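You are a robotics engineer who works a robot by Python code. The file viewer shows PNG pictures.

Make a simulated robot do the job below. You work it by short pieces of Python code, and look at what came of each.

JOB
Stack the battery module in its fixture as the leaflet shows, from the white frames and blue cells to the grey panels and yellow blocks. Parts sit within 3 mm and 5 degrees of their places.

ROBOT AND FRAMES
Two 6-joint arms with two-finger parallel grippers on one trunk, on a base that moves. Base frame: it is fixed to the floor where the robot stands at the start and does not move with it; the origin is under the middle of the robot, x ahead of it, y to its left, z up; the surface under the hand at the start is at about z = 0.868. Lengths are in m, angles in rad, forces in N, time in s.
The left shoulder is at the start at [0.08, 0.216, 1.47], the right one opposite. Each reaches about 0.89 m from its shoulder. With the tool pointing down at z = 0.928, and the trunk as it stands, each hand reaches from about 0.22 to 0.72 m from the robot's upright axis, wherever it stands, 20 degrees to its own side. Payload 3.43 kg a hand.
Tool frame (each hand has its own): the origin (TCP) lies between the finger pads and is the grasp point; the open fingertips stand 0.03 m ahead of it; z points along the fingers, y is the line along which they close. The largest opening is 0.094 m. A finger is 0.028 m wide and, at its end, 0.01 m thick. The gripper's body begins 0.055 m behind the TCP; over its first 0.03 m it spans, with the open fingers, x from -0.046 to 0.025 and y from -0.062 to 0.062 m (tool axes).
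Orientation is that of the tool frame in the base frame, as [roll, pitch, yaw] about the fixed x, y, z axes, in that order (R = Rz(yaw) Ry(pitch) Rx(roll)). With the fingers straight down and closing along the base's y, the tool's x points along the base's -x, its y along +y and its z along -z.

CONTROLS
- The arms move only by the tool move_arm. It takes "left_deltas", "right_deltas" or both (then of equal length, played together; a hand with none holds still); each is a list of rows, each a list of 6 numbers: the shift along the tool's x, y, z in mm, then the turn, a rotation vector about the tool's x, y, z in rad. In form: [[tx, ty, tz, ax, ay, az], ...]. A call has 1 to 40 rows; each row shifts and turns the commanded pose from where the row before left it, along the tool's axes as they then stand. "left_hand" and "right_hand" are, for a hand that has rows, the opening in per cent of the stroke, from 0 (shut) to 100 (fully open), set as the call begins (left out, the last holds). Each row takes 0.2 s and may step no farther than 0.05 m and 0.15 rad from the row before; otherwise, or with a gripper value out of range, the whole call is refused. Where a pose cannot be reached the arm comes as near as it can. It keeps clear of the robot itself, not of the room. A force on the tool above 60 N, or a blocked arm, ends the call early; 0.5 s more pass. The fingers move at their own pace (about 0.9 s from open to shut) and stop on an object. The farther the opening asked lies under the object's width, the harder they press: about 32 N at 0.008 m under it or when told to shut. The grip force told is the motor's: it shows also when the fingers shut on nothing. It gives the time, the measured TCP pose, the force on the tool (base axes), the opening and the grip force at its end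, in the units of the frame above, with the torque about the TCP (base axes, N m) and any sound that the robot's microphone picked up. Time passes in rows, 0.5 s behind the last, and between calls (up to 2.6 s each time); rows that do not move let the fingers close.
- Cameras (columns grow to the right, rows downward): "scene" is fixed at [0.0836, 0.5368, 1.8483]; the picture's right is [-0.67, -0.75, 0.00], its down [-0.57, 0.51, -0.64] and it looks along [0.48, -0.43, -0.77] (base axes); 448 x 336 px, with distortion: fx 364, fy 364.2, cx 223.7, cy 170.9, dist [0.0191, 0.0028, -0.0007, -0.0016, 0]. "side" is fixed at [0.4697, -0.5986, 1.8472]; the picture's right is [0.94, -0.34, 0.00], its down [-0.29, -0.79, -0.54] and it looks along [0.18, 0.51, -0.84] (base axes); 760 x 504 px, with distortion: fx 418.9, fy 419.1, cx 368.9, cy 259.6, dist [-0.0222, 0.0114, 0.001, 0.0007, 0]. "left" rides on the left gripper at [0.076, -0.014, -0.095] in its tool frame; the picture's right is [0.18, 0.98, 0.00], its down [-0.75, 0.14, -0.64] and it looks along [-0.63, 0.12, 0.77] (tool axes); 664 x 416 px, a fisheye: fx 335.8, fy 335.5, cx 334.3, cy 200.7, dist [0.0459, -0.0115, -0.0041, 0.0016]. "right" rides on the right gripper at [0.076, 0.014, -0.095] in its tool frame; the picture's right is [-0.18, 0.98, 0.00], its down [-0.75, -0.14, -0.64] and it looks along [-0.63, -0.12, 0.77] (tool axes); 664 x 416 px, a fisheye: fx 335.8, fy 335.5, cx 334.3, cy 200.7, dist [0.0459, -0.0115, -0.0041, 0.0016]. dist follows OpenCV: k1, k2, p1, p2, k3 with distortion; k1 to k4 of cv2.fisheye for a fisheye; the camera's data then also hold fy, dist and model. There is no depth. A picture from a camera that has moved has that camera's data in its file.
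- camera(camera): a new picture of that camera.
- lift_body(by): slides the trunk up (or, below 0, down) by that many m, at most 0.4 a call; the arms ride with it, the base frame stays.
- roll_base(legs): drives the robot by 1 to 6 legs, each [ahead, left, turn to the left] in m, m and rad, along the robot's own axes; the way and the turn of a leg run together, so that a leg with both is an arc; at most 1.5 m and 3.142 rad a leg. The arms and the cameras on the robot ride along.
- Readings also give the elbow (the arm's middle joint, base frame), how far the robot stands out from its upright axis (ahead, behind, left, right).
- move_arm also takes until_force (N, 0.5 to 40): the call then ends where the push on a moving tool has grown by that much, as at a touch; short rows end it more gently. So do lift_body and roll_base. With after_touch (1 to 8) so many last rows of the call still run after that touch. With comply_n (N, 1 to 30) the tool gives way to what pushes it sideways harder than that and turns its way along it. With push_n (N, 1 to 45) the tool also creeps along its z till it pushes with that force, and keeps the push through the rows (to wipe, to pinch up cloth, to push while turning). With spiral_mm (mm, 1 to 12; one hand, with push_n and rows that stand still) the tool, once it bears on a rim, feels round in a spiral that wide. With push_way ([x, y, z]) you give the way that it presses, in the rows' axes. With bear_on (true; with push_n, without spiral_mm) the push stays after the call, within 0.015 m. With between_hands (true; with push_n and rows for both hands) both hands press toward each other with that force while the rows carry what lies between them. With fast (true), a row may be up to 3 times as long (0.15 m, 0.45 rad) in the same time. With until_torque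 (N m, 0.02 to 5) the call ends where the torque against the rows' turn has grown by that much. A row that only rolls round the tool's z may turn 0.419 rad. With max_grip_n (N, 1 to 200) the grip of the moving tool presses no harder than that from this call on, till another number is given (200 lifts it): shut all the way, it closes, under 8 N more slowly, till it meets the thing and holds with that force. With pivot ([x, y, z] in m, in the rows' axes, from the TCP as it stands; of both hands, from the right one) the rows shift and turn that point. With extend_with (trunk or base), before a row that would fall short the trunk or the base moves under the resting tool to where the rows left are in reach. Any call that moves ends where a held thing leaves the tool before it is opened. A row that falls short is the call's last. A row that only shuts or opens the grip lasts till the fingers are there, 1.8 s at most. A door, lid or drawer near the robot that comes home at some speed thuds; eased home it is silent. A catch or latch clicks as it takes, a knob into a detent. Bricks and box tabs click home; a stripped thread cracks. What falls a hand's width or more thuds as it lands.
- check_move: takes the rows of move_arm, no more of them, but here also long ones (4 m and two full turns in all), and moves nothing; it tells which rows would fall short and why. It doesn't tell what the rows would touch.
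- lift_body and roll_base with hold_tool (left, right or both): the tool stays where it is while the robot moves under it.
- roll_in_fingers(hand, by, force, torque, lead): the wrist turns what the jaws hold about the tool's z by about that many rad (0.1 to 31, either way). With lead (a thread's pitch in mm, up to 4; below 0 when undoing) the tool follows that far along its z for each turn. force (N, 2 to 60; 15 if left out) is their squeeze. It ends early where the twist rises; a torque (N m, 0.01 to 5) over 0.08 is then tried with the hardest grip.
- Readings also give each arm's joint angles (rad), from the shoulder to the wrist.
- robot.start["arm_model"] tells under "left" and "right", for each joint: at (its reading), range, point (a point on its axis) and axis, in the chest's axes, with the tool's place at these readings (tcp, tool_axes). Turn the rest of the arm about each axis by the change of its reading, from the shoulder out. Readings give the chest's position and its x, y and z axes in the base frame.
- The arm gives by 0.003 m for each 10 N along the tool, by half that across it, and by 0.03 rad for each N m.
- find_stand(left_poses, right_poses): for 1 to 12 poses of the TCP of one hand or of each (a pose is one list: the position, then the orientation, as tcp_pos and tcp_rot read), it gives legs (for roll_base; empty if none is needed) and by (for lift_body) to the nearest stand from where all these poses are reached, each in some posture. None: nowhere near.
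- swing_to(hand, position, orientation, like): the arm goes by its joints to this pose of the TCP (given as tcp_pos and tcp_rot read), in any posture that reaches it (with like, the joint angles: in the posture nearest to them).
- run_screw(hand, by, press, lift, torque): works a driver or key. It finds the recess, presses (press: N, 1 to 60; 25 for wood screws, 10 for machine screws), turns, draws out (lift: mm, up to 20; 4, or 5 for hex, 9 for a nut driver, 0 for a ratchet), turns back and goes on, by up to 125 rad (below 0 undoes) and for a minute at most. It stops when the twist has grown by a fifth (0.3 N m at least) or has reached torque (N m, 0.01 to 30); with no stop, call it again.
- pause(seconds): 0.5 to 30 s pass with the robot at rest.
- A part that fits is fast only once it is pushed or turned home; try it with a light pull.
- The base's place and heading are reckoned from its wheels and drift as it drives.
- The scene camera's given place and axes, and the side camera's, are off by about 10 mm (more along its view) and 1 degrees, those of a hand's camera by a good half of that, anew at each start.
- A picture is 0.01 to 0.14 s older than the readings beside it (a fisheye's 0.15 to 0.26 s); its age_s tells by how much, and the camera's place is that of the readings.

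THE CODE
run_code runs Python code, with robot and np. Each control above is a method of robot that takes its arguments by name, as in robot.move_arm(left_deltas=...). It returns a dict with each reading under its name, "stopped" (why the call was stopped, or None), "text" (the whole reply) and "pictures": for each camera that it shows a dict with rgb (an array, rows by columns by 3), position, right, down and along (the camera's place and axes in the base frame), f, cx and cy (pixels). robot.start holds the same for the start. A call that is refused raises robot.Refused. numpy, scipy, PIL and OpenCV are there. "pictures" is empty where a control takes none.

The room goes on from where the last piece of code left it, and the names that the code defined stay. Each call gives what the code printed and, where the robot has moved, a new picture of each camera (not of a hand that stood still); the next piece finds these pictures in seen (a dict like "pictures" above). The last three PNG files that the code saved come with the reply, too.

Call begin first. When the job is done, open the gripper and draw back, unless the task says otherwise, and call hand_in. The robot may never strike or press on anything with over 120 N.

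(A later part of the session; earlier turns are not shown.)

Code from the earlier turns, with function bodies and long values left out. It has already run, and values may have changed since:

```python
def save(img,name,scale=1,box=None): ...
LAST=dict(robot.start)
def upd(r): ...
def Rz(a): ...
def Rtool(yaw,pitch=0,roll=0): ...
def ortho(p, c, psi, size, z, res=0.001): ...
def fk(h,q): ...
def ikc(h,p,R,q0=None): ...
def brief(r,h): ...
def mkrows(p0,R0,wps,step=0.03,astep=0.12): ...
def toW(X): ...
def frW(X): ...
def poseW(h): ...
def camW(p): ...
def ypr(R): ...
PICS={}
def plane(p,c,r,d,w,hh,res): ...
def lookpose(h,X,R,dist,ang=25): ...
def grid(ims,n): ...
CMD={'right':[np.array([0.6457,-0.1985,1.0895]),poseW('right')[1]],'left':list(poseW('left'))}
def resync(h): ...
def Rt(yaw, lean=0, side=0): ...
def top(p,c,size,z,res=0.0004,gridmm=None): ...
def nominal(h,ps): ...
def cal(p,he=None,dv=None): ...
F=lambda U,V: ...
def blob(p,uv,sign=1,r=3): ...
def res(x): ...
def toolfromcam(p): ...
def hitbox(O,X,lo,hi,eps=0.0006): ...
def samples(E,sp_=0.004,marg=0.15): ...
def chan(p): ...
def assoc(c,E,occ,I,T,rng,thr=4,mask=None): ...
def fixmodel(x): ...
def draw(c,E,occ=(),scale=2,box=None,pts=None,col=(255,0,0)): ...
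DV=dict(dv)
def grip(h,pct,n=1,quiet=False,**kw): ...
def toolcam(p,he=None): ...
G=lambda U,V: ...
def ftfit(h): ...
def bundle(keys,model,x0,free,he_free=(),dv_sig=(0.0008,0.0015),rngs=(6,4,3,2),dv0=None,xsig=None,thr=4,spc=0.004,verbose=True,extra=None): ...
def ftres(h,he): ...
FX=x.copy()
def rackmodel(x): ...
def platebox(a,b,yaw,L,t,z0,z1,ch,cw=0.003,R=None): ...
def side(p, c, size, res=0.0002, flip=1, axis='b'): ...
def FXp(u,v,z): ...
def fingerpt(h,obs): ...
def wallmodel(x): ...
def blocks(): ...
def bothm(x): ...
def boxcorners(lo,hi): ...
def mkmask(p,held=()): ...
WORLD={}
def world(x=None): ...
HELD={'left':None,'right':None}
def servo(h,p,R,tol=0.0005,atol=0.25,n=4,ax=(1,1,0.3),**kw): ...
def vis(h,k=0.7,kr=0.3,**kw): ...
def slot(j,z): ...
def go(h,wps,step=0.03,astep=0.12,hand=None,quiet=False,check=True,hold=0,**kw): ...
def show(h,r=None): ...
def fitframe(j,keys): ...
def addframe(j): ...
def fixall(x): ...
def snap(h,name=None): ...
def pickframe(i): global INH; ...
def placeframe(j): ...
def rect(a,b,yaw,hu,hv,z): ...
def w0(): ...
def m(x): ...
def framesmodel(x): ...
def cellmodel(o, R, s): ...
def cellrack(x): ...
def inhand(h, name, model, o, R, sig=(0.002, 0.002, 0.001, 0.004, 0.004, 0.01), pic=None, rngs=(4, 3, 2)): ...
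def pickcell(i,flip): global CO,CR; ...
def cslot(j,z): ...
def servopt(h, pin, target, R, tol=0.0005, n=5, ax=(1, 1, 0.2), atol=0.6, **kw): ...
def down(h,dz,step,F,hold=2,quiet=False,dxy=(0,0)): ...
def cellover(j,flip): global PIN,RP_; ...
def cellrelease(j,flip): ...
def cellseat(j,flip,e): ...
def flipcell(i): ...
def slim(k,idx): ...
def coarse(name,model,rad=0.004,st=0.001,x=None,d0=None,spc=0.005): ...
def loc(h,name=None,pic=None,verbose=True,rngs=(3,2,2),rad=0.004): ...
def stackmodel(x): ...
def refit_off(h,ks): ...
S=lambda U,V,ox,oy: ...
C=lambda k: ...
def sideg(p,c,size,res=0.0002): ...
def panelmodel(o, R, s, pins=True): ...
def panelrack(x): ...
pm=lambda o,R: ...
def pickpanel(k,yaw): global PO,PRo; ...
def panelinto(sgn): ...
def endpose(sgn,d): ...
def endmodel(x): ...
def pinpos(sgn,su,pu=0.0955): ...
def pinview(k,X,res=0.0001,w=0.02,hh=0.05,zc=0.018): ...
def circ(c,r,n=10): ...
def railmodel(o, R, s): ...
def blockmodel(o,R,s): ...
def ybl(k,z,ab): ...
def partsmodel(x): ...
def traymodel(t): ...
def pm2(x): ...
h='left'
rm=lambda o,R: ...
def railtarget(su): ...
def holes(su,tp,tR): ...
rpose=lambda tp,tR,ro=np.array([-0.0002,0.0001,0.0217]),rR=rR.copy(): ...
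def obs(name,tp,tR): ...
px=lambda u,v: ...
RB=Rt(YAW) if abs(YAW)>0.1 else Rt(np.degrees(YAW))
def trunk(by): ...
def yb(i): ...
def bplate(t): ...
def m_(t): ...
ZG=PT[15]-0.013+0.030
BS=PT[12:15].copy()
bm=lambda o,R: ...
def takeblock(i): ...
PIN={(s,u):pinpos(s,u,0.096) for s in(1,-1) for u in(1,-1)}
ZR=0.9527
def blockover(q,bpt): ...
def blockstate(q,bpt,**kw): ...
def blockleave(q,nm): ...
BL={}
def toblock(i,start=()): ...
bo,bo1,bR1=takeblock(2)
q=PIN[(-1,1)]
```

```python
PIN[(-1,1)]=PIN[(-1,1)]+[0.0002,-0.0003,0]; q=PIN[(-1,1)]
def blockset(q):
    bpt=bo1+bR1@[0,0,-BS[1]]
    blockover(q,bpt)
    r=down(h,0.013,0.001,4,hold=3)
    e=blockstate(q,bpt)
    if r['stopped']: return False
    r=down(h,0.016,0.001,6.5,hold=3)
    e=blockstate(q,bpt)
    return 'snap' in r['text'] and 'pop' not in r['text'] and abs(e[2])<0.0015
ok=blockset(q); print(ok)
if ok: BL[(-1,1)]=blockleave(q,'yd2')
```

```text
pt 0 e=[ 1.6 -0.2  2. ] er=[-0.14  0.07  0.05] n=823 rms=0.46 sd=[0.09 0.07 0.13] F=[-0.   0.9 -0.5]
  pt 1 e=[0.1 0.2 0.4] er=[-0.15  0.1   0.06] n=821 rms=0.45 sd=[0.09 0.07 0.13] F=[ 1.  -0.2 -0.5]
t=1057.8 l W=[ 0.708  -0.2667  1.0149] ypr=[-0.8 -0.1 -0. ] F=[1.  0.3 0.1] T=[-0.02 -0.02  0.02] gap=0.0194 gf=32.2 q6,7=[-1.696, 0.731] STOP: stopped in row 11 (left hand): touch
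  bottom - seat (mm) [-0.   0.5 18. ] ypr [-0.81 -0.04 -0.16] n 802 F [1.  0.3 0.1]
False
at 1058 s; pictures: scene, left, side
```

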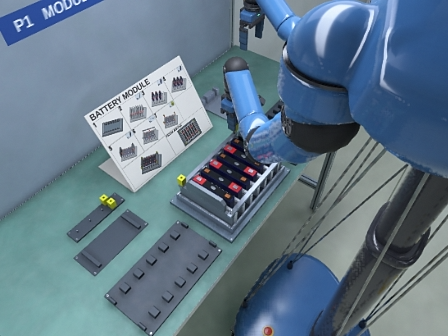

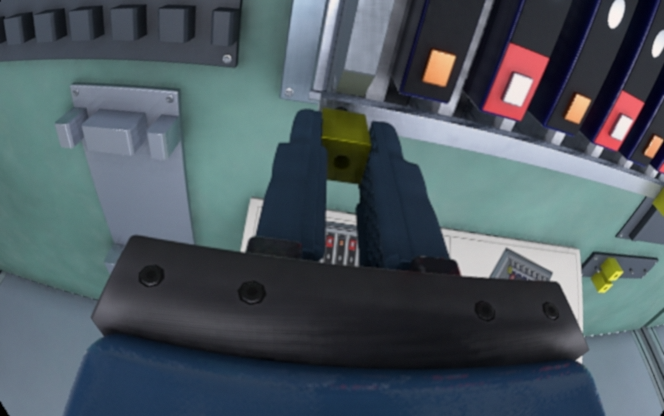

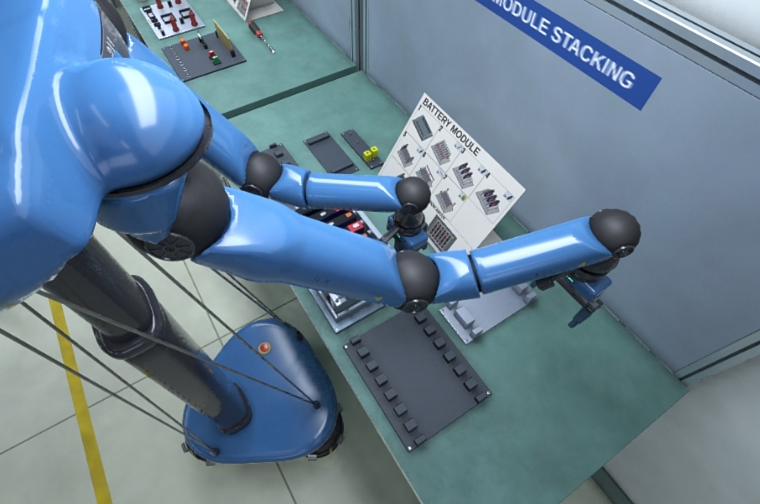

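```python
bpt=bo1+bR1@[0,0,-BS[1]]
down(h,-0.004,0.001,6,hold=2,quiet=True)
tp,tR,e=servopt(h,bpt,(q[0]+0.0008,q[1]-0.0002,0.974),RB,tol=0.0003,atol=0.45,ax=(1,1,0.2),n=7)
r=down(h,0.010,0.0007,4,hold=3)
e=blockstate(q,bpt)
```

```text
pt 0 e=[-0.2 -0.3  0.7] er=[-0.21 -0.03  0.06] n=812 rms=0.46 sd=[0.09 0.06 0.13] F=[ 0.7 -0.4  0. ]
  pt 1 e=[-0.7  0.5 -0.9] er=[-0.15  0.09  0.04] n=800 rms=0.45 sd=[0.08 0.07 0.13] F=[ 0.6 -0.3 -0.4]
  pt 2 e=[-0.3  0.3 -0.1] er=[-0.2  -0.    0.08] n=804 rms=0.45 sd=[0.09 0.06 0.13] F=[-0.   0.3  0. ]
  pt 3 e=[ 0.7 -0.8  0. ] er=[-0.15  0.03  0.02] n=808 rms=0.47 sd=[0.09 0.06 0.13] F=[-0.4  0.3 -0.9]
  pt 4 e=[0.2 0.4 0.5] er=[-0.2   0.02  0.06] n=808 rms=0.45 sd=[0.08 0.07 0.13] F=[-0.3  0.7  0.1]
  pt 5 e=[-1.1  0.5 -0.1] er=[-0.18  0.04  0.07] n=795 rms=0.44 sd=[0.09 0.07 0.13] F=[-0.5  0.6 -0.4]
  pt 6 e=[ 0.1  1.  -0.4] er=[-0.19 -0.04  0.05] n=801 rms=0.46 sd=[0.09 0.07 0.13] F=[-0.4 -0.2  0.8]
  pt 7 e=[ 0.2 -0.1 -0.7] er=[-0.13  0.06  0.04] n=796 rms=0.46 sd=[0.08 0.07 0.13] F=[-0.8  0.1 -0.5]
t=1069.2 l W=[ 0.7105 -0.2675  1.006 ] ypr=[-0.8  0.1 -0. ] F=[0.4 0.5 0.2] T=[ 0.03 -0.05 -0.01] gap=0.0194 gf=32.0 q6,7=[-1.67, 0.731]
  bottom - seat (mm) [ 1.1  0.2 10.2] ypr [-0.84  0.06 -0.18] n 762 F [0.4 0.5 0.2]
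at 1069 s; pictures: scene, left, side
```

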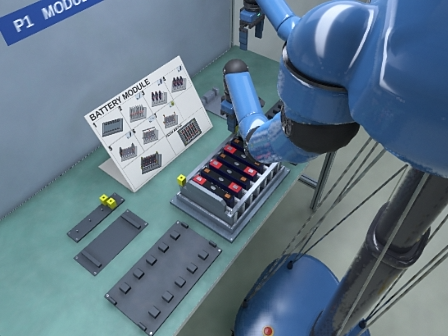

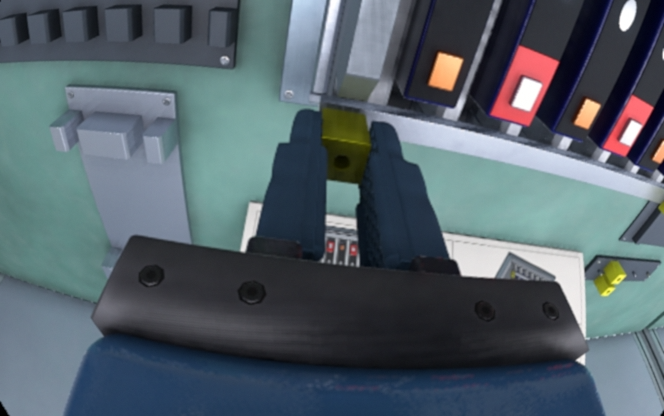

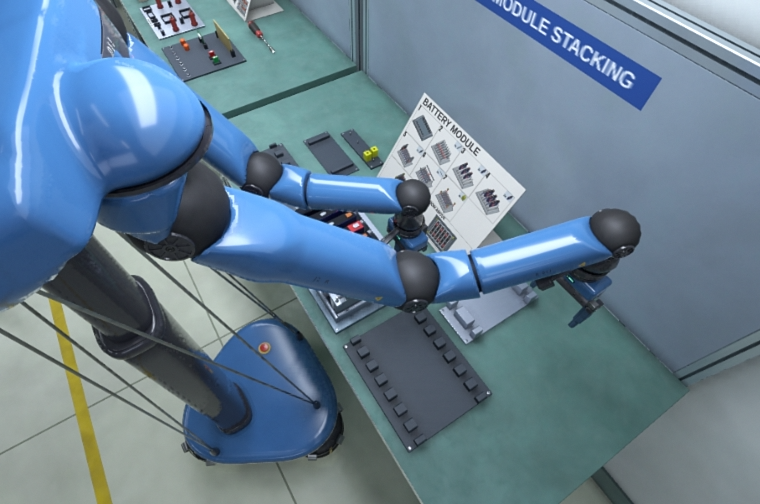

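```python
def blockhome(q):
    r=down(h,0.016,0.001,6.5,hold=3)
    e=blockstate(q,bpt)
    return 'snap' in r['text'] and 'pop' not in r['text'] and abs(e[2])<0.0015
ok=blockhome(q); print(ok)
if ok: BL[(-1,1)]=blockleave(q,'yd2')
```

```text
t=1072.8 l W=[ 0.7087 -0.2684  0.9969] ypr=[-0.9  0.1  0. ] F=[-0.5 -0.2  0.6] T=[ 0.06 -0.03  0.  ] gap=0.0194 gf=32.2 q6,7=[-1.639, 0.731] STOP: stopped in row 15 (left hand): touch | heard: snap
  bottom - seat (mm) [1.6 0.4 0.5] ypr [-0.84 -0.03 -0.06] n 715 F [-0.5 -0.2  0.6]
True
t=1074.0 l W=[ 0.7093 -0.2678  0.9963] ypr=[-0.9 -0.1  0. ] F=[-0.8 -0.5 -1. ] T=[-0.05  0.01  0.02] gap=0.0283 gf=0.0 q6,7=[-1.637, 0.731]
t=1076.5 l W=[ 0.7074 -0.2682  1.0243] ypr=[-0.9 -0.1  0. ] F=[-0.1  0.4  0. ] T=[ 0.01 -0.   -0.03] gap=0.0283 gf=0.0 q6,7=[-1.726, 0.733]
  block - nominal: mm [ 0.8 -0.2  1. ] deg 2.7
at 1078 s; pictures: scene, left, side, a.png
```

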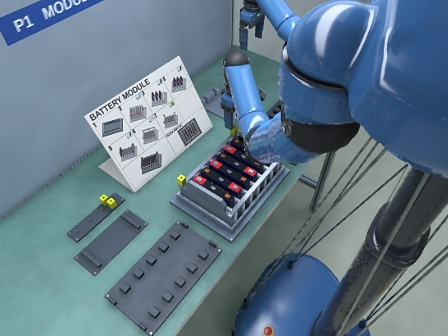

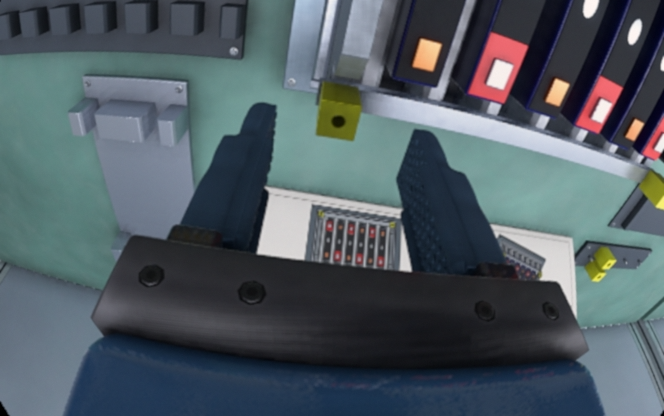

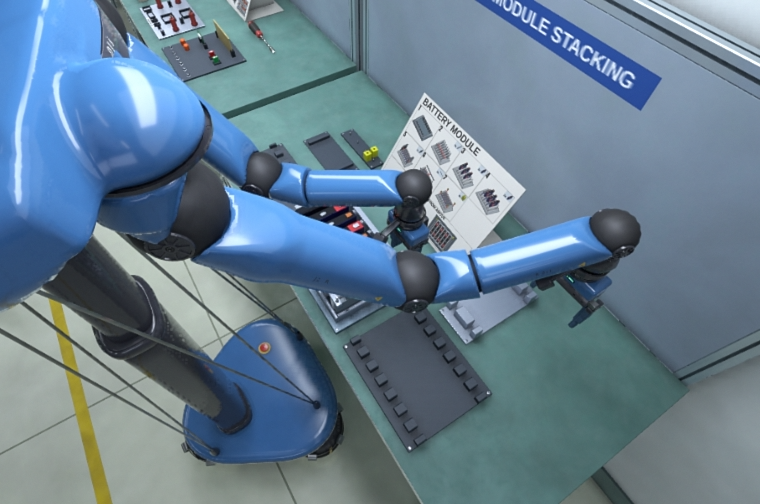

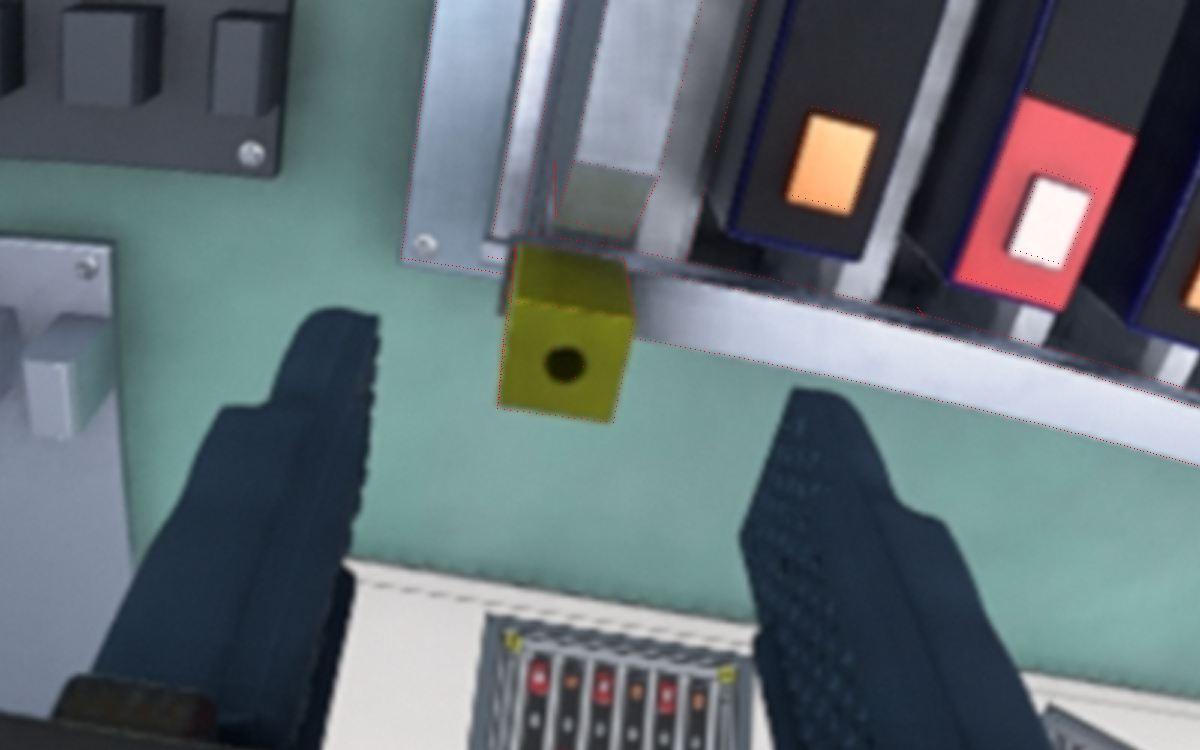

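```python
def toblock2(i,start=()):
    go(h,list(start)+[((0.79,0.20,1.06),RB),((0.84,0.24,1.11),RB)],step=0.03,hold=1,hand=36,quiet=True)
    trunk(-0.13)
    vis(h,rad=0.005,verbose=False)
    a,b,w=yb(i); RG=Rt(np.degrees(w))
    go(h,[((a,0.225,0.97),RG),((a,0.225,0.945),RG)],step=0.02,hold=2,quiet=True)
    vis(h,rad=0.005,verbose=False)
    r=go(h,[((a,b,0.942),RG)],step=0.005,hold=3,until_force=3)
    assert not r['stopped']
    tp,tR=servo(h,(a,b,0.94),RG,tol=0.0006,atol=0.35,rad=0.005,pic='a.png')
    return a,b,RG
a,b,RG=toblock2(0,[((0.745,-0.2,1.05),RB),((0.755,0.05,1.05),RB)])
```

```text
t=1085.0 l W=[0.8401 0.2394 0.9798] ypr=[-0.8 -0.1  0. ] F=[-0.2 -0.1 -0.5] T=[-0.    0.03  0.  ] gap=0.034 gf=0.0 q6,7=[-1.953, -0.269]
  moved [   0.3   -0.7 -129.5] chest [('chest position', [0.2486, -0.0636, 1.3755])]
t=1089.9 l W=[0.8865 0.1722 0.944 ] ypr=[-1.8  0.2 -0. ] F=[ 0.4  0.1 -0.5] T=[-0.04 -0.    0.01] gap=0.034 gf=0.1 q6,7=[-1.765, -0.155]
  servo 0 e=[-0.7 -1.1  2.8] er=[-0.07 -0.24 -0.32] n=463 rms=0.27 sd=[0.09 0.07 0.14]
  servo 1 e=[-1.1  0.1 -0.7] er=[-0.08 -0.31  0.17] n=461 rms=0.27 sd=[0.08 0.06 0.13]
  servo 2 e=[-0.7 -0.2  0. ] er=[-0.02 -0.28  0.16] n=463 rms=0.27 sd=[0.08 0.07 0.13]
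  servo 3 e=[ 0.5 -0.3 -0.3] er=[-0.08 -0.28  0.16] n=462 rms=0.27 sd=[0.08 0.07 0.13]
at 1093 s; pictures: scene, right, left, side, a.png
```

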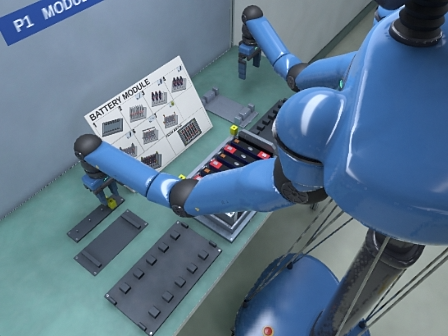

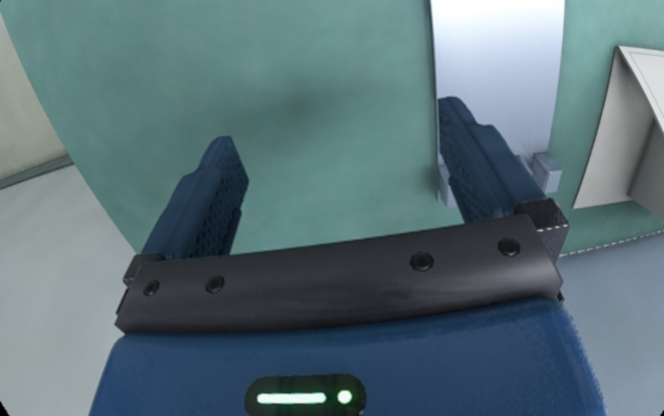

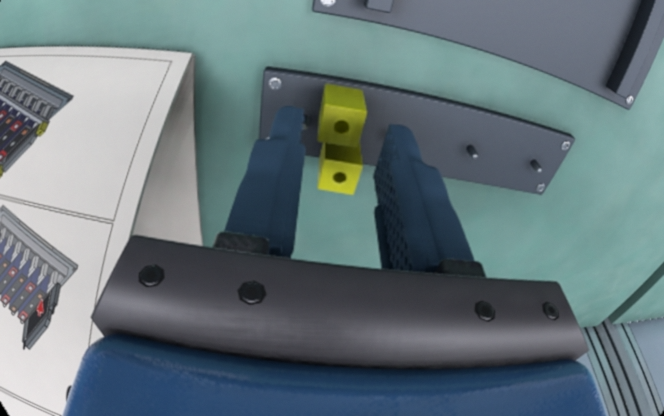

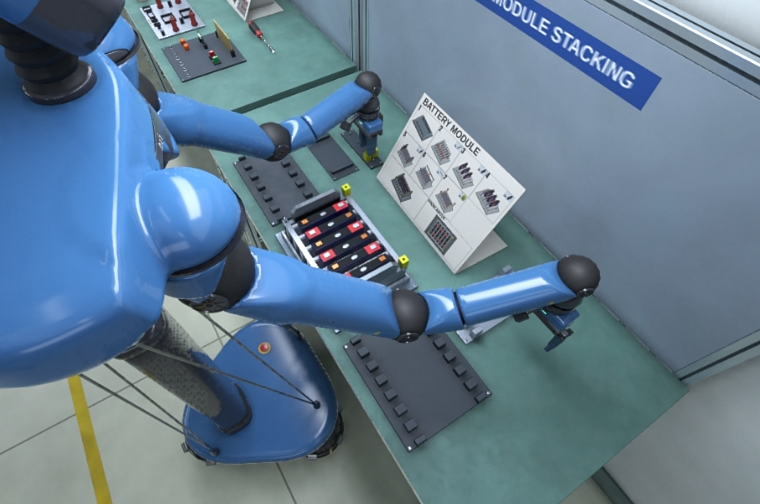

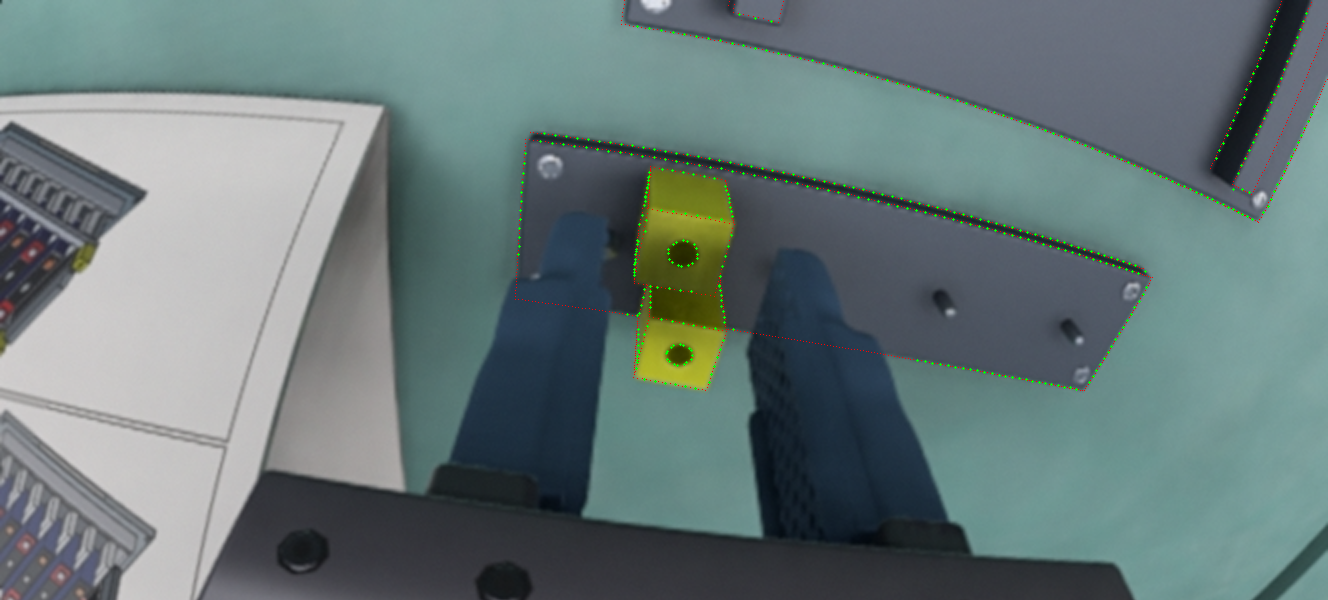

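```python
def downblock(a,b,RG):
    t=robot.check_move(left_deltas=[[0,0,30,0,0,0]])['text']; assert 'every row' in t,t
    r=down(h,0.94-ZG-0.001,0.003,4)
    assert not r['stopped']
    tp,tR=servo(h,(a,b,ZG),RG,tol=0.0006,atol=0.4,ax=(1,1,0.5),n=3)
downblock(a-0.0005,b,RG)
bo,bo1,bR1=takeblock(0)
trunk(0.13)
q=PIN[(1,-1)]
go(h,[((0.76,0.17,1.04),RB),((0.60,0.085,1.034),RB),((0.53,0.07,1.033),RB)],step=0.025,hold=2)
vis(h,rad=0.005)
go(h,[((q[0]+0.004,q[1],1.034),RB)],step=0.01,hold=3,until_force=4)
tp,tR=vis(h,name='yp2',rad=0.005,pic='c.png')
save(np.concatenate([pinview(k,q) for k in('yp2','rf2')],1),'b.png')
```

```text
t=1095.2 l W=[0.8884 0.173  0.9138] ypr=[-1.5  0.3 -0. ] F=[ 0.   0.  -0.6] T=[-0.03  0.01  0.03] gap=0.034 gf=0.0 q6,7=[-1.669, -0.147]
  servo 0 e=[ 1.5 -0.3  0.9] er=[-0.03 -0.35  0.18] n=419 rms=0.30 sd=[0.07 0.06 0.12]
  servo 1 e=[ 0.6 -0.3 -0.5] er=[ 0.34 -0.01 -0.35] n=421 rms=0.31 sd=[0.07 0.06 0.12]
  servo 2 e=[ 1.  -0.3  0.2] er=[ 0.34  0.05 -0.31] n=421 rms=0.30 sd=[0.07 0.06 0.12]
  servo 3 e=[0.3 1.5 1.2] er=[-0.27  0.02 -0.  ] n=423 rms=0.30 sd=[0.07 0.06 0.12]
t=1100.1 l W=[0.8869 0.174  0.9135] ypr=[-1.6 -0.1 -0.3] F=[ 0.5 -0.5  0.6] T=[-0.06 -0.04  0.  ] gap=0.0195 gf=31.7 q6,7=[-1.674, -0.152]
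  loc yg0 n=335 rms=0.27 sc=[4.73 4.34] pos=[0.8877 0.1745 0.9119] ypr=[-1.46 -0.15 -0.14] dcam=[ 0.3 -0.3 -1.5] [-0.04 -0.03  0.06] -cmd=[ 0.  -0.8 -0.7] sd=[0.07 0.08 0.13]
  at grasp [-0.4 -0.2 17.2] [-0.14 -0.15  0.03]
t=1103.7 l W=[0.8388 0.2201 0.9849] ypr=[-1.1 -0.4  0.2] F=[0.4 0.5 0.1] T=[0.02 0.01 0.04] gap=0.0195 gf=31.7 q6,7=[-1.983, -0.237]
  loc yl0 n=364 rms=0.26 sc=[4.83 4.4 ] pos=[0.8389 0.2208 0.9853] ypr=[-1.   -0.25  0.21] dcam=[-0.2  0.3 -0.1] [-0.04 -0.01  0.12] -cmd=[-1.1  0.8  0.3] sd=[0.13 0.12 0.12]
  inhand n 40 rms 0.37 d mm [-0.71  0.21  0.56] deg [0.   0.02 0.  ]
  in hand [-1.1  0.  17.7] bottom [-1.1  0.  45.2]
t=1105.8 l W=[0.8393 0.2196 1.1147] ypr=[-1.1 -0.3  0.2] F=[ 0.9  0.1 -0.1] T=[-0.03 -0.01  0.  ] gap=0.0195 gf=31.6 q6,7=[-1.984, -0.237]
  moved [  0.1  -0.5 129.9] chest [('chest position', [0.2482, -0.0621, 1.5035])]
t=1110.2 l W=[0.5311 0.0728 1.0328] ypr=[-1.  -0.1 -0.3] F=[ 0.6 -0.5 -0.3] T=[-0.06  0.01  0.01] gap=0.0195 gf=32.7 q6,7=[-1.967, 0.11]
  loc L355 n=1029 rms=0.39 sc=[6.7  6.27] pos=[0.5305 0.0738 1.0332] ypr=[-0.9   0.02 -0.31] dcam=[ 0.4 -0.4 -0.1] [ 0.03 -0.04  0.02] -cmd=[0.5 3.8 0.2] sd=[0.09 0.07 0.15]
t=1113.1 l W=[0.5251 0.0162 1.0341] ypr=[-1.  -0.  -0.3] F=[0.8 0.9 1. ] T=[-0.05 -0.01  0.01] gap=0.0195 gf=32.0 q6,7=[-1.974, 0.356]
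  loc yp2 n=1169 rms=0.38 sc=[6.21 5.81] pos=[0.5258 0.0176 1.0332] ypr=[-0.94 -0.   -0.28] dcam=[ 1.2 -0.1 -1. ] [0.05 0.04 0.02] -cmd=[ 0.1 -0.7 -0.8] sd=[0.07 0.07 0.11]
at 1113 s; pictures: scene, right, left, side, a.png, c.png, b.png
```

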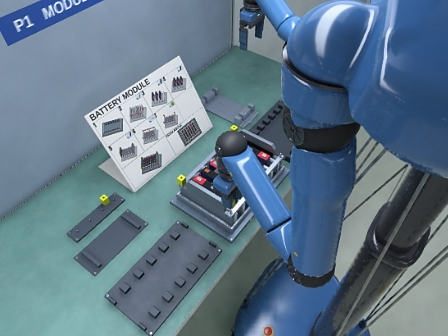

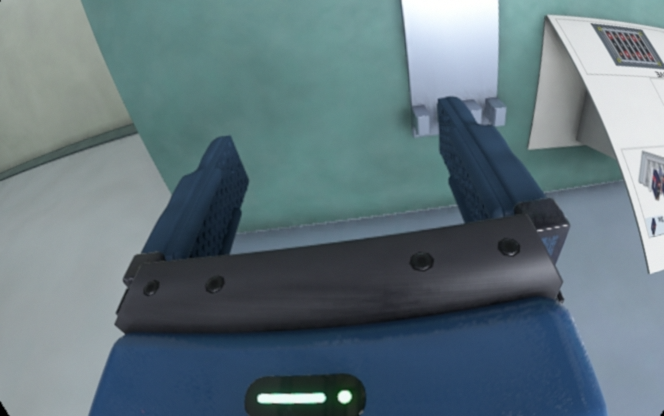

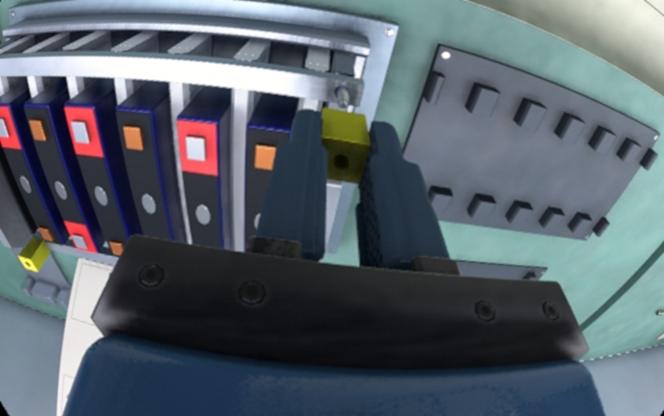

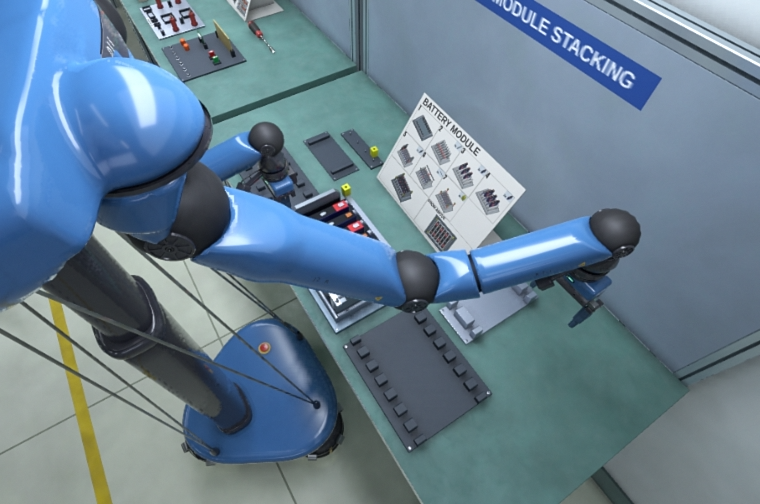

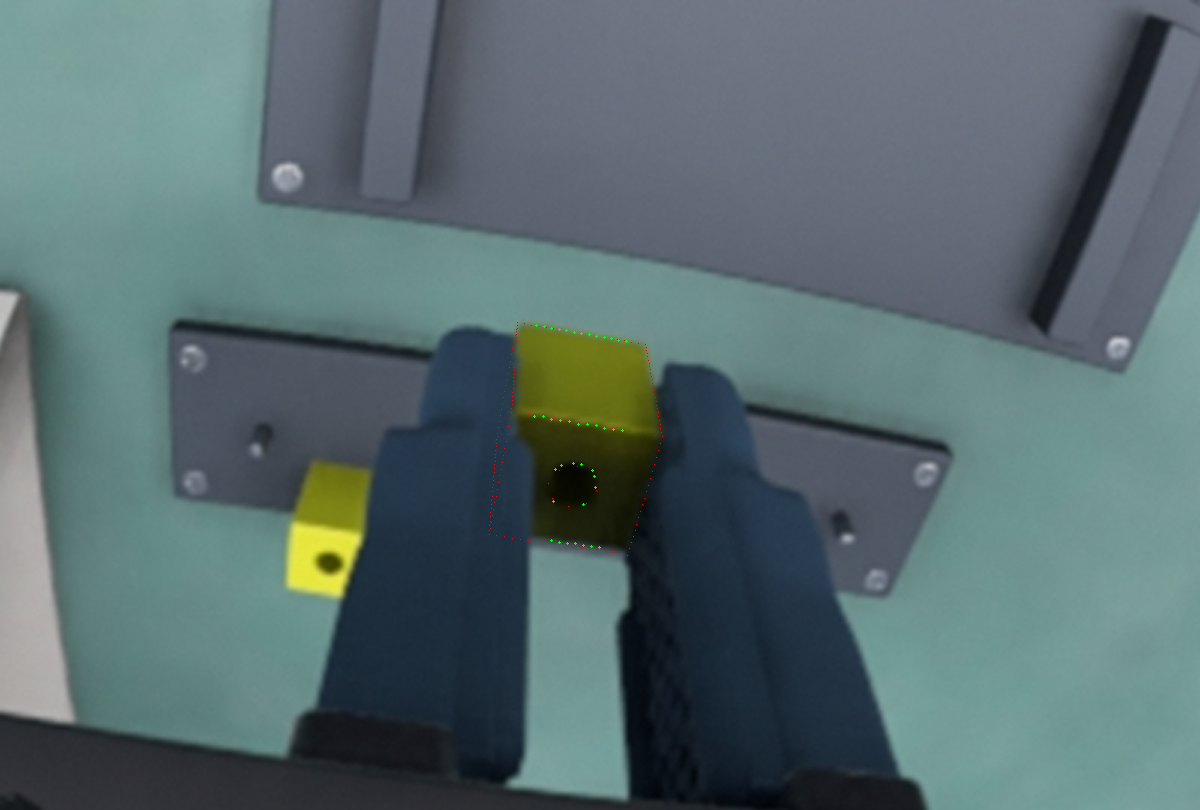

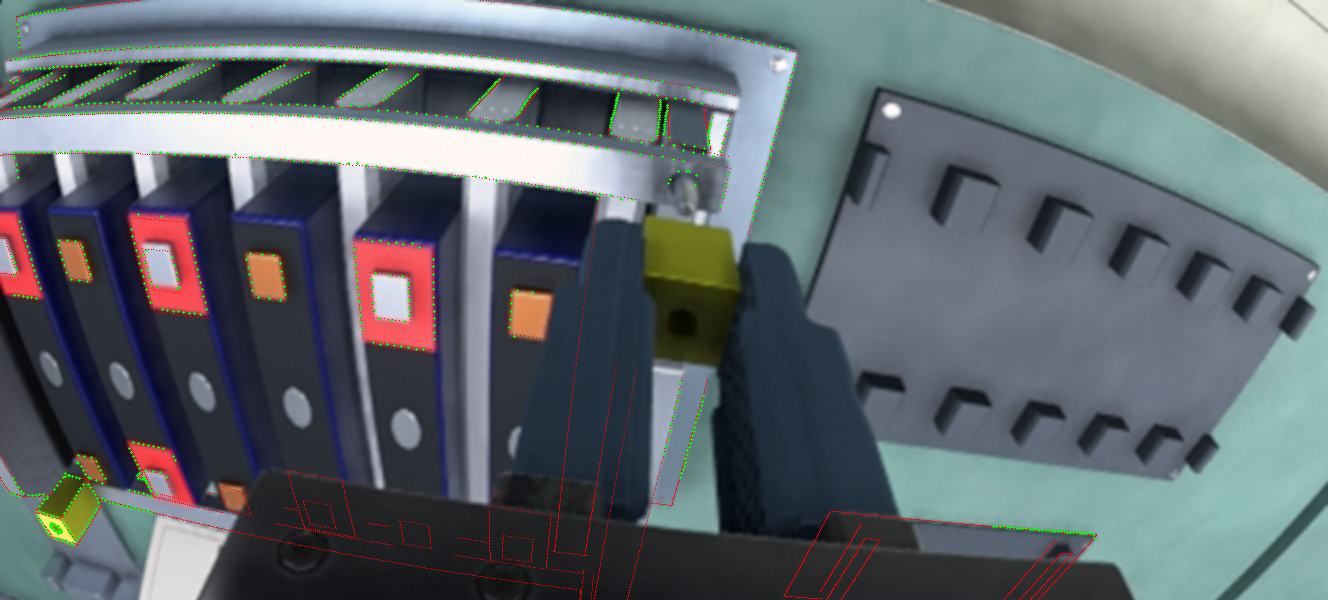

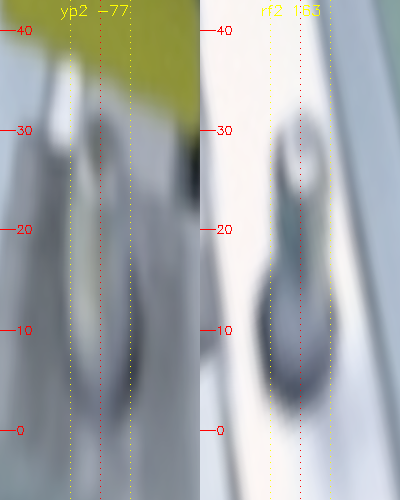

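```python
bpt=bo1+bR1@[0,0,-BS[1]]
def blockenter(q,off=(0.0008,0.0)):
    go(h,[((q[0],q[1],1.024),RB)],step=0.008,hold=3,quiet=True)
    tp,tR,e=servopt(h,bpt,(q[0]+off[0],q[1]+off[1],0.976),RB,tol=0.00035,atol=0.5,ax=(1,1,0.2),n=7)
    r=down(h,0.012,0.0008,4,hold=3)
    e=blockstate(q,bpt); return not r['stopped']
ok=blockenter(q); print(ok)
if ok:
    ok=blockhome(q); print(ok)
    if ok: BL[(1,-1)]=blockleave(q,'yd0')
```

```text
pt 0 e=[ 0.3 -0.9  3.6] er=[-0.31  0.06 -0.03] n=1121 rms=0.38 sd=[0.08 0.08 0.12] F=[-0.5  0.1 -0.2]
  pt 1 e=[ 0.8 -1.   0.1] er=[-0.32  0.06 -0.02] n=1094 rms=0.38 sd=[0.08 0.07 0.12] F=[0.3 0.1 0.7]
  pt 2 e=[ 0.   0.3 -0.4] er=[-0.34  0.11  0.  ] n=1120 rms=0.37 sd=[0.07 0.07 0.12] F=[-0.2  0.6 -0.3]
t=1119.9 l W=[0.5204 0.0173 1.0098] ypr=[-0.9  0.1  0. ] F=[-1.4  0.4  0.8] T=[-0.05  0.    0.  ] gap=0.0195 gf=32.2 q6,7=[-1.883, 0.363]
  bottom - seat (mm) [ 0.5  0.2 10.3] ypr [-0.96  0.19 -0.06] n 1060 F [-1.4  0.4  0.8]
True
t=1123.2 l W=[0.5209 0.0178 0.9984] ypr=[-1.1 -0.  -0.3] F=[-1.3 -0.8  0.3] T=[-0.04  0.03  0.01] gap=0.0195 gf=31.8 q6,7=[-1.854, 0.354] STOP: stopped in row 14 (left hand): touch | heard: snap
  bottom - seat (mm) [0.7 0.6 0.4] ypr [-0.98 -0.03 -0.29] n 991 F [-1.3 -0.8  0.3]
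True
t=1124.3 l W=[0.5214 0.0191 0.9984] ypr=[-1.1 -0.  -0.3] F=[ 0.  -0.4  0.9] T=[ 0.    0.02 -0.02] gap=0.0284 gf=0.0 q6,7=[-1.854, 0.353]
t=1126.9 l W=[0.5199 0.0158 1.0285] ypr=[-1.1 -0.  -0.3] F=[-0.2  0.6 -0.3] T=[-0.01  0.    0.  ] gap=0.0284 gf=0.1 q6,7=[-1.951, 0.365]
  block - nominal: mm [0.8 0.9 0.2] deg 1.6
at 1129 s; pictures: scene, left, side, a.png
```

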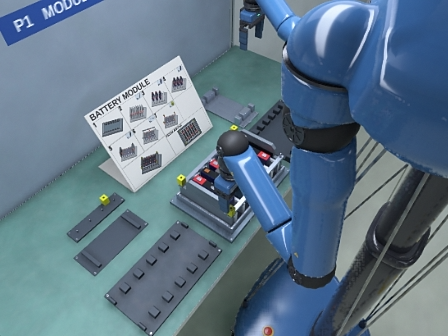

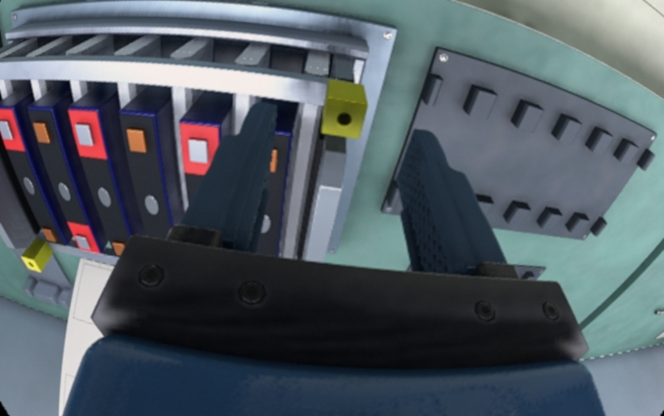

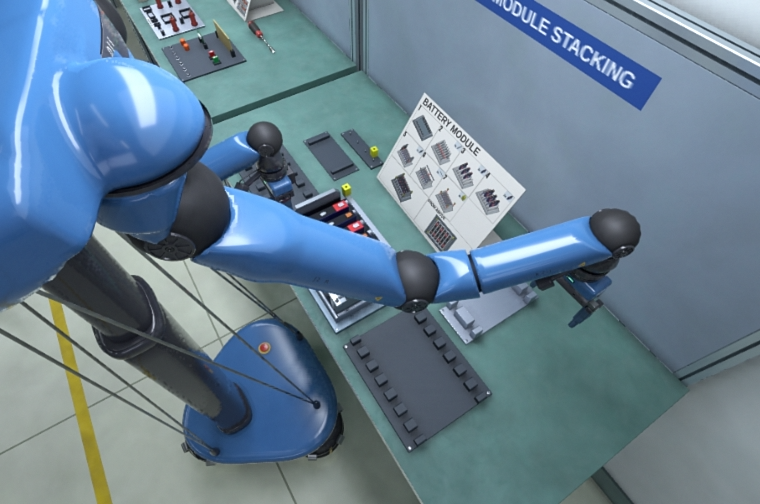

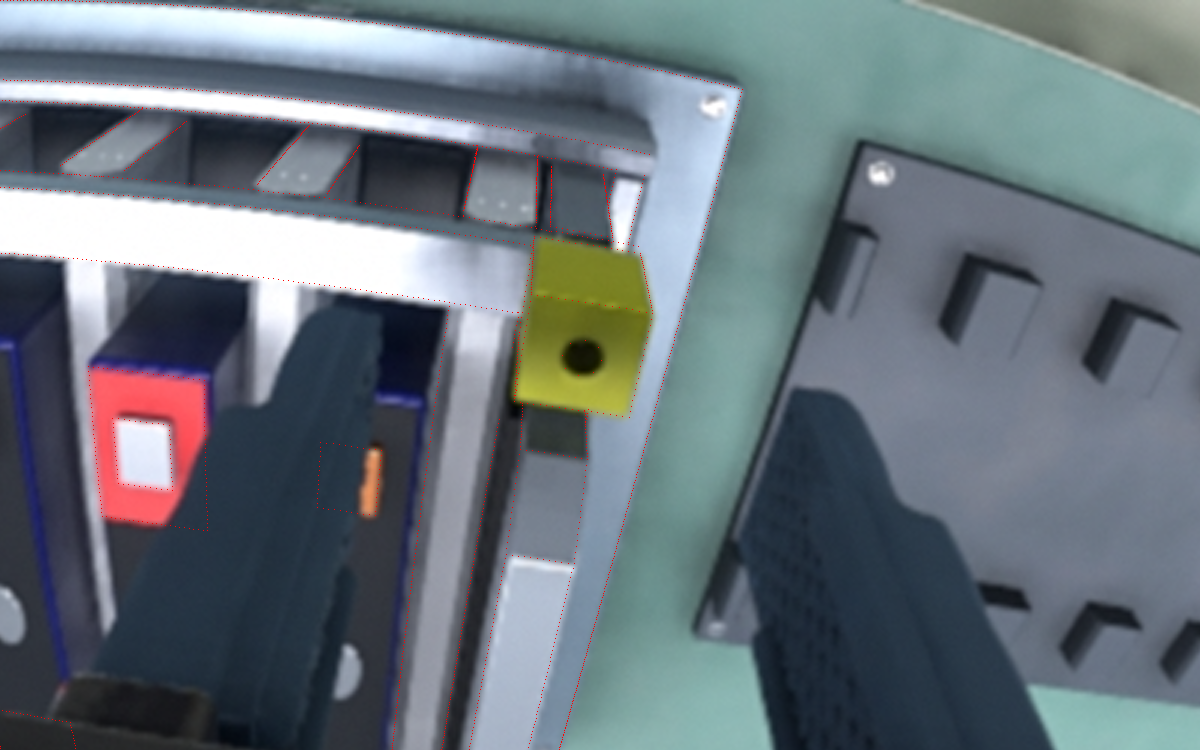

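```python
a,b,RG=toblock2(1,[((0.54,0.07,1.034),RB),((0.62,0.10,1.034),RB),((0.74,0.17,1.04),RB)])
```

```text
t=1134.7 l W=[0.8383 0.2422 0.9805] ypr=[-0.5 -0.   0. ] F=[ 0.3  0.3 -0.4] T=[0.02 0.01 0.05] gap=0.0345 gf=0.0 q6,7=[-1.955, -0.267]
  moved [  -0.5   -0.5 -129.8] chest [('chest position', [0.2491, -0.0616, 1.3747])]
t=1139.7 l W=[0.9156 0.1766 0.9436] ypr=[-4.1 -0.1 -0. ] F=[ 0.5 -0.5  0.2] T=[-0.   -0.01  0.01] gap=0.0345 gf=0.1 q6,7=[-1.667, -0.195]
  servo 0 e=[-1.1 -1.6  3.2] er=[ 0.08  0.05 -0.1 ] n=346 rms=0.39 sd=[0.09 0.09 0.15]
  servo 1 e=[-0.7 -0.2  0.3] er=[ 0.03 -0.02 -0.08] n=343 rms=0.38 sd=[0.09 0.08 0.14]
  servo 2 e=[-0.1 -0.8 -0.4] er=[ 0.03 -0.05 -0.1 ] n=339 rms=0.37 sd=[0.09 0.08 0.14]
  servo 3 e=[ 0.3  0.8 -1.1] er=[ 0.05 -0.04 -0.09] n=339 rms=0.38 sd=[0.09 0.08 0.14]
  servo 4 e=[0.6 0.6 0.8] er=[ 0.01 -0.01 -0.15] n=341 rms=0.39 sd=[0.09 0.08 0.15]
at 1143 s; pictures: scene, right, left, side, a.png
```

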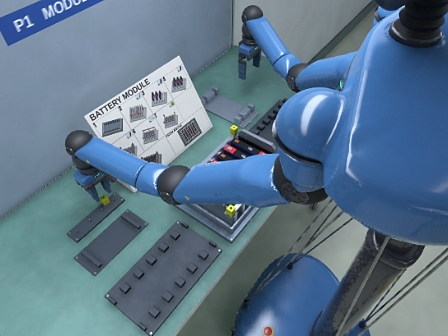

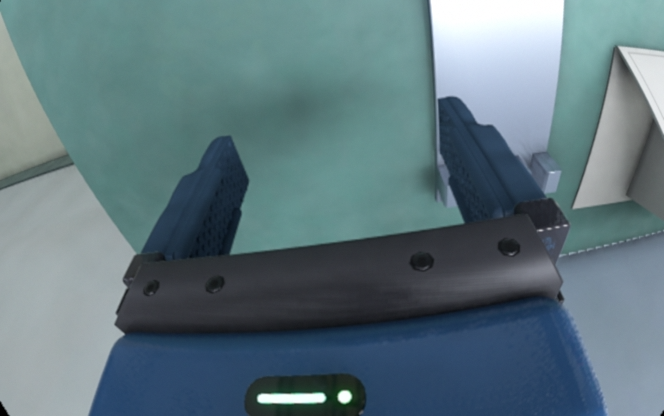

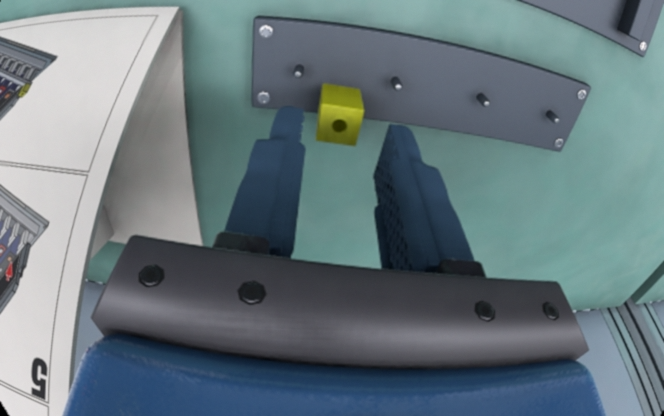

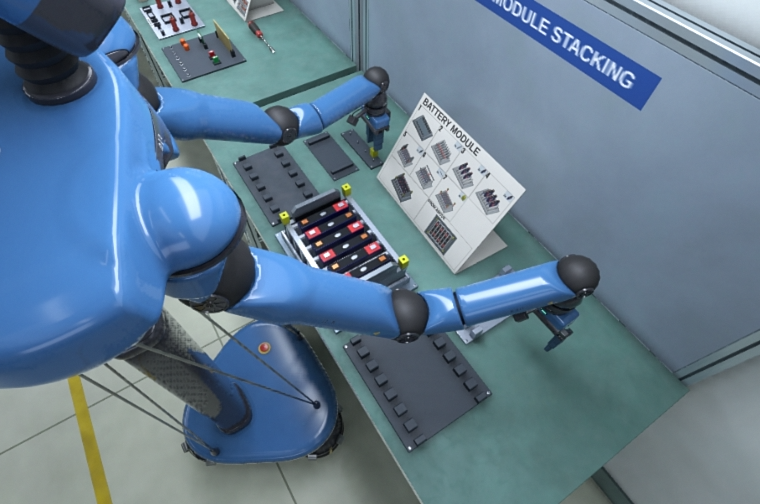

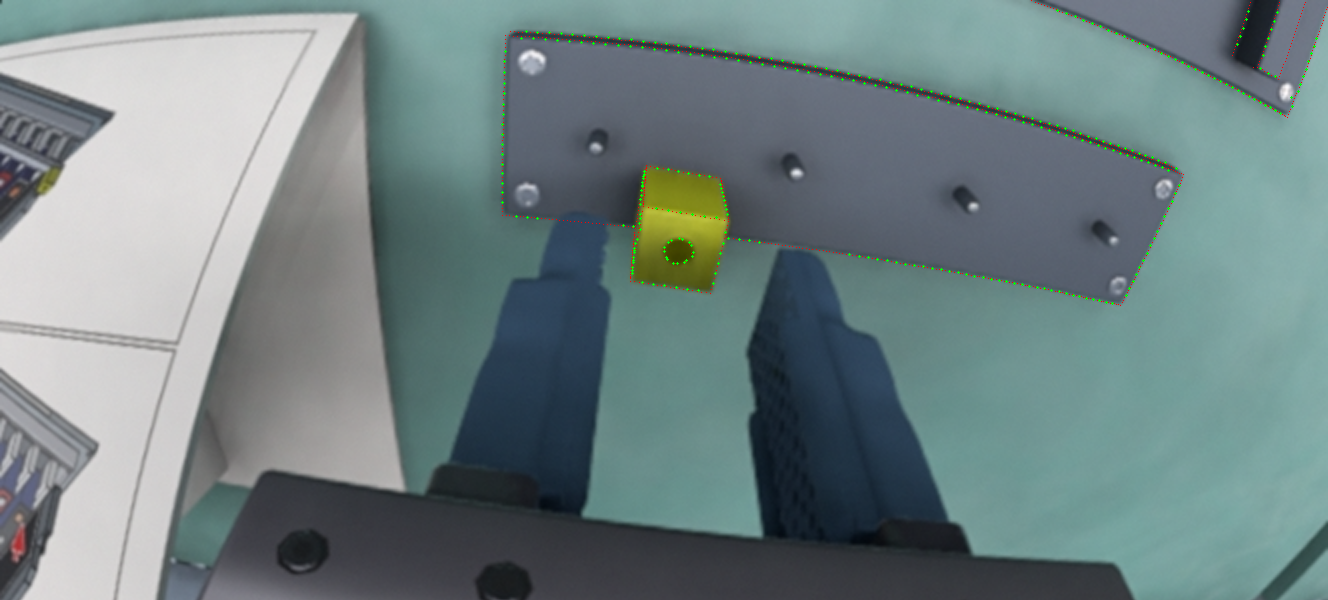

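```python
downblock(a,b,RG)
bo,bo1,bR1=takeblock(1)
trunk(0.13)
r=upd(robot.roll_base(legs=[[-0.10,0,0]])); show('left',r); upd(robot.pause(seconds=0.5))
for k in('left','right'): resync(k)
print(toW(LAST['chest position']))
tp,tR=vis(h,name='bk0',rad=0.008,pic='c.png')
q=PIN[(-1,-1)]
path=[(0.72,0.12,1.07),(0.72,-0.06,1.06),(0.62,-0.12,1.045),(0.525,-0.18,1.04),(0.522,-0.2646,1.036),(0.518,-0.2646,0.99)]
print(robot.check_move(left_deltas=mkrows(*CMD[h],[(p,RB) for p in path],0.03,0.12))['text'])
```

```text
t=1145.9 l W=[0.9165 0.179  0.914 ] ypr=[-4.1 -0.1 -0. ] F=[-0.7  0.1  0.3] T=[-0.02  0.01  0.02] gap=0.0345 gf=0.0 q6,7=[-1.557, -0.197]
  servo 0 e=[0.3 1.  2.2] er=[-0.   -0.08 -0.07] n=319 rms=0.37 sd=[0.07 0.07 0.13]
  servo 1 e=[ 0.5 -0.7  0.9] er=[-0.02 -0.   -0.07] n=316 rms=0.38 sd=[0.07 0.07 0.13]
  servo 2 e=[-1.1  0.3  0. ] er=[-0.02 -0.01 -0.13] n=317 rms=0.36 sd=[0.07 0.06 0.13]
  servo 3 e=[-0.3 -0.2 -0.7] er=[ 0.04 -0.07 -0.08] n=316 rms=0.36 sd=[0.07 0.06 0.13]
t=1151.1 l W=[0.9165 0.1772 0.9122] ypr=[-4.1 -0.2 -0. ] F=[-0.8 -0.3  0.1] T=[ 0.02 -0.    0.02] gap=0.0188 gf=32.0 q6,7=[-1.548, -0.195]
  loc yg1 n=264 rms=0.36 sc=[4.37 4.06] pos=[0.9176 0.178  0.9119] ypr=[-4.17  0.    0.06] dcam=[-0.1 -0.7  0.7] [-0.01 -0.02  0.03] -cmd=[ 0.7 -0.3  0.7] sd=[0.07 0.11 0.14]
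  at grasp [ 0.5  0.3 17.2] [ 0.06  0.   -0.18]
t=1155.1 l W=[0.8393 0.2203 0.9841] ypr=[-0.7 -0.1  0.2] F=[ 0.4  0.  -0.3] T=[ 0.01 -0.01  0.02] gap=0.0188 gf=32.0 q6,7=[-1.977, -0.232]
  loc yl1 n=348 rms=0.22 sc=[4.77 4.39] pos=[0.8397 0.2208 0.984 ] ypr=[-0.62 -0.06  0.22] dcam=[-1.3  0.8  0. ] [-0.01 -0.01  0.06] -cmd=[-0.3  0.8 -1. ] sd=[0.13 0.12 0.12]
  inhand n 35 rms 0.37 d mm [-0.74 -0.09  0.55] deg [ 0.01 -0.01 -0.01]
  in hand [-0.2  0.2 17.7] bottom [-0.2  0.2 45.2]
t=1157.3 l W=[0.8398 0.2211 1.1121] ypr=[-0.7 -0.1  0.2] F=[ 0.6 -0.2 -0.1] T=[ 0.01 -0.01 -0.03] gap=0.0188 gf=32.2 q6,7=[-1.977, -0.232]
  moved [  0.4   0.9 128.5] chest [('chest position', [0.2478, -0.062, 1.5028])]
t=1159.5 l W=[0.7334 0.2212 1.1161] ypr=[-0.8  0.5  0. ] F=[-0.1  0.6 -0.6] T=[ 0.01 -0.01 -0.01] gap=0.0188 gf=31.6 q6,7=[-1.979, -0.232]
[ 0.1271 -0.1128  1.5044]
  loc bk0 n=590 rms=0.36 sc=[5.18 5.02] pos=[0.7418 0.2202 1.1103] ypr=[-0.73  0.02 -0.  ] dcam=[ 5.  -0.6 -2.8] [0.04 0.09 0.  ] -cmd=[ 4.2 -1.  -4.3] sd=[0.18 0.22 0.17]
every row is in reach
at 1160 s; pictures: scene, right, left, side, a.png, c.png
```

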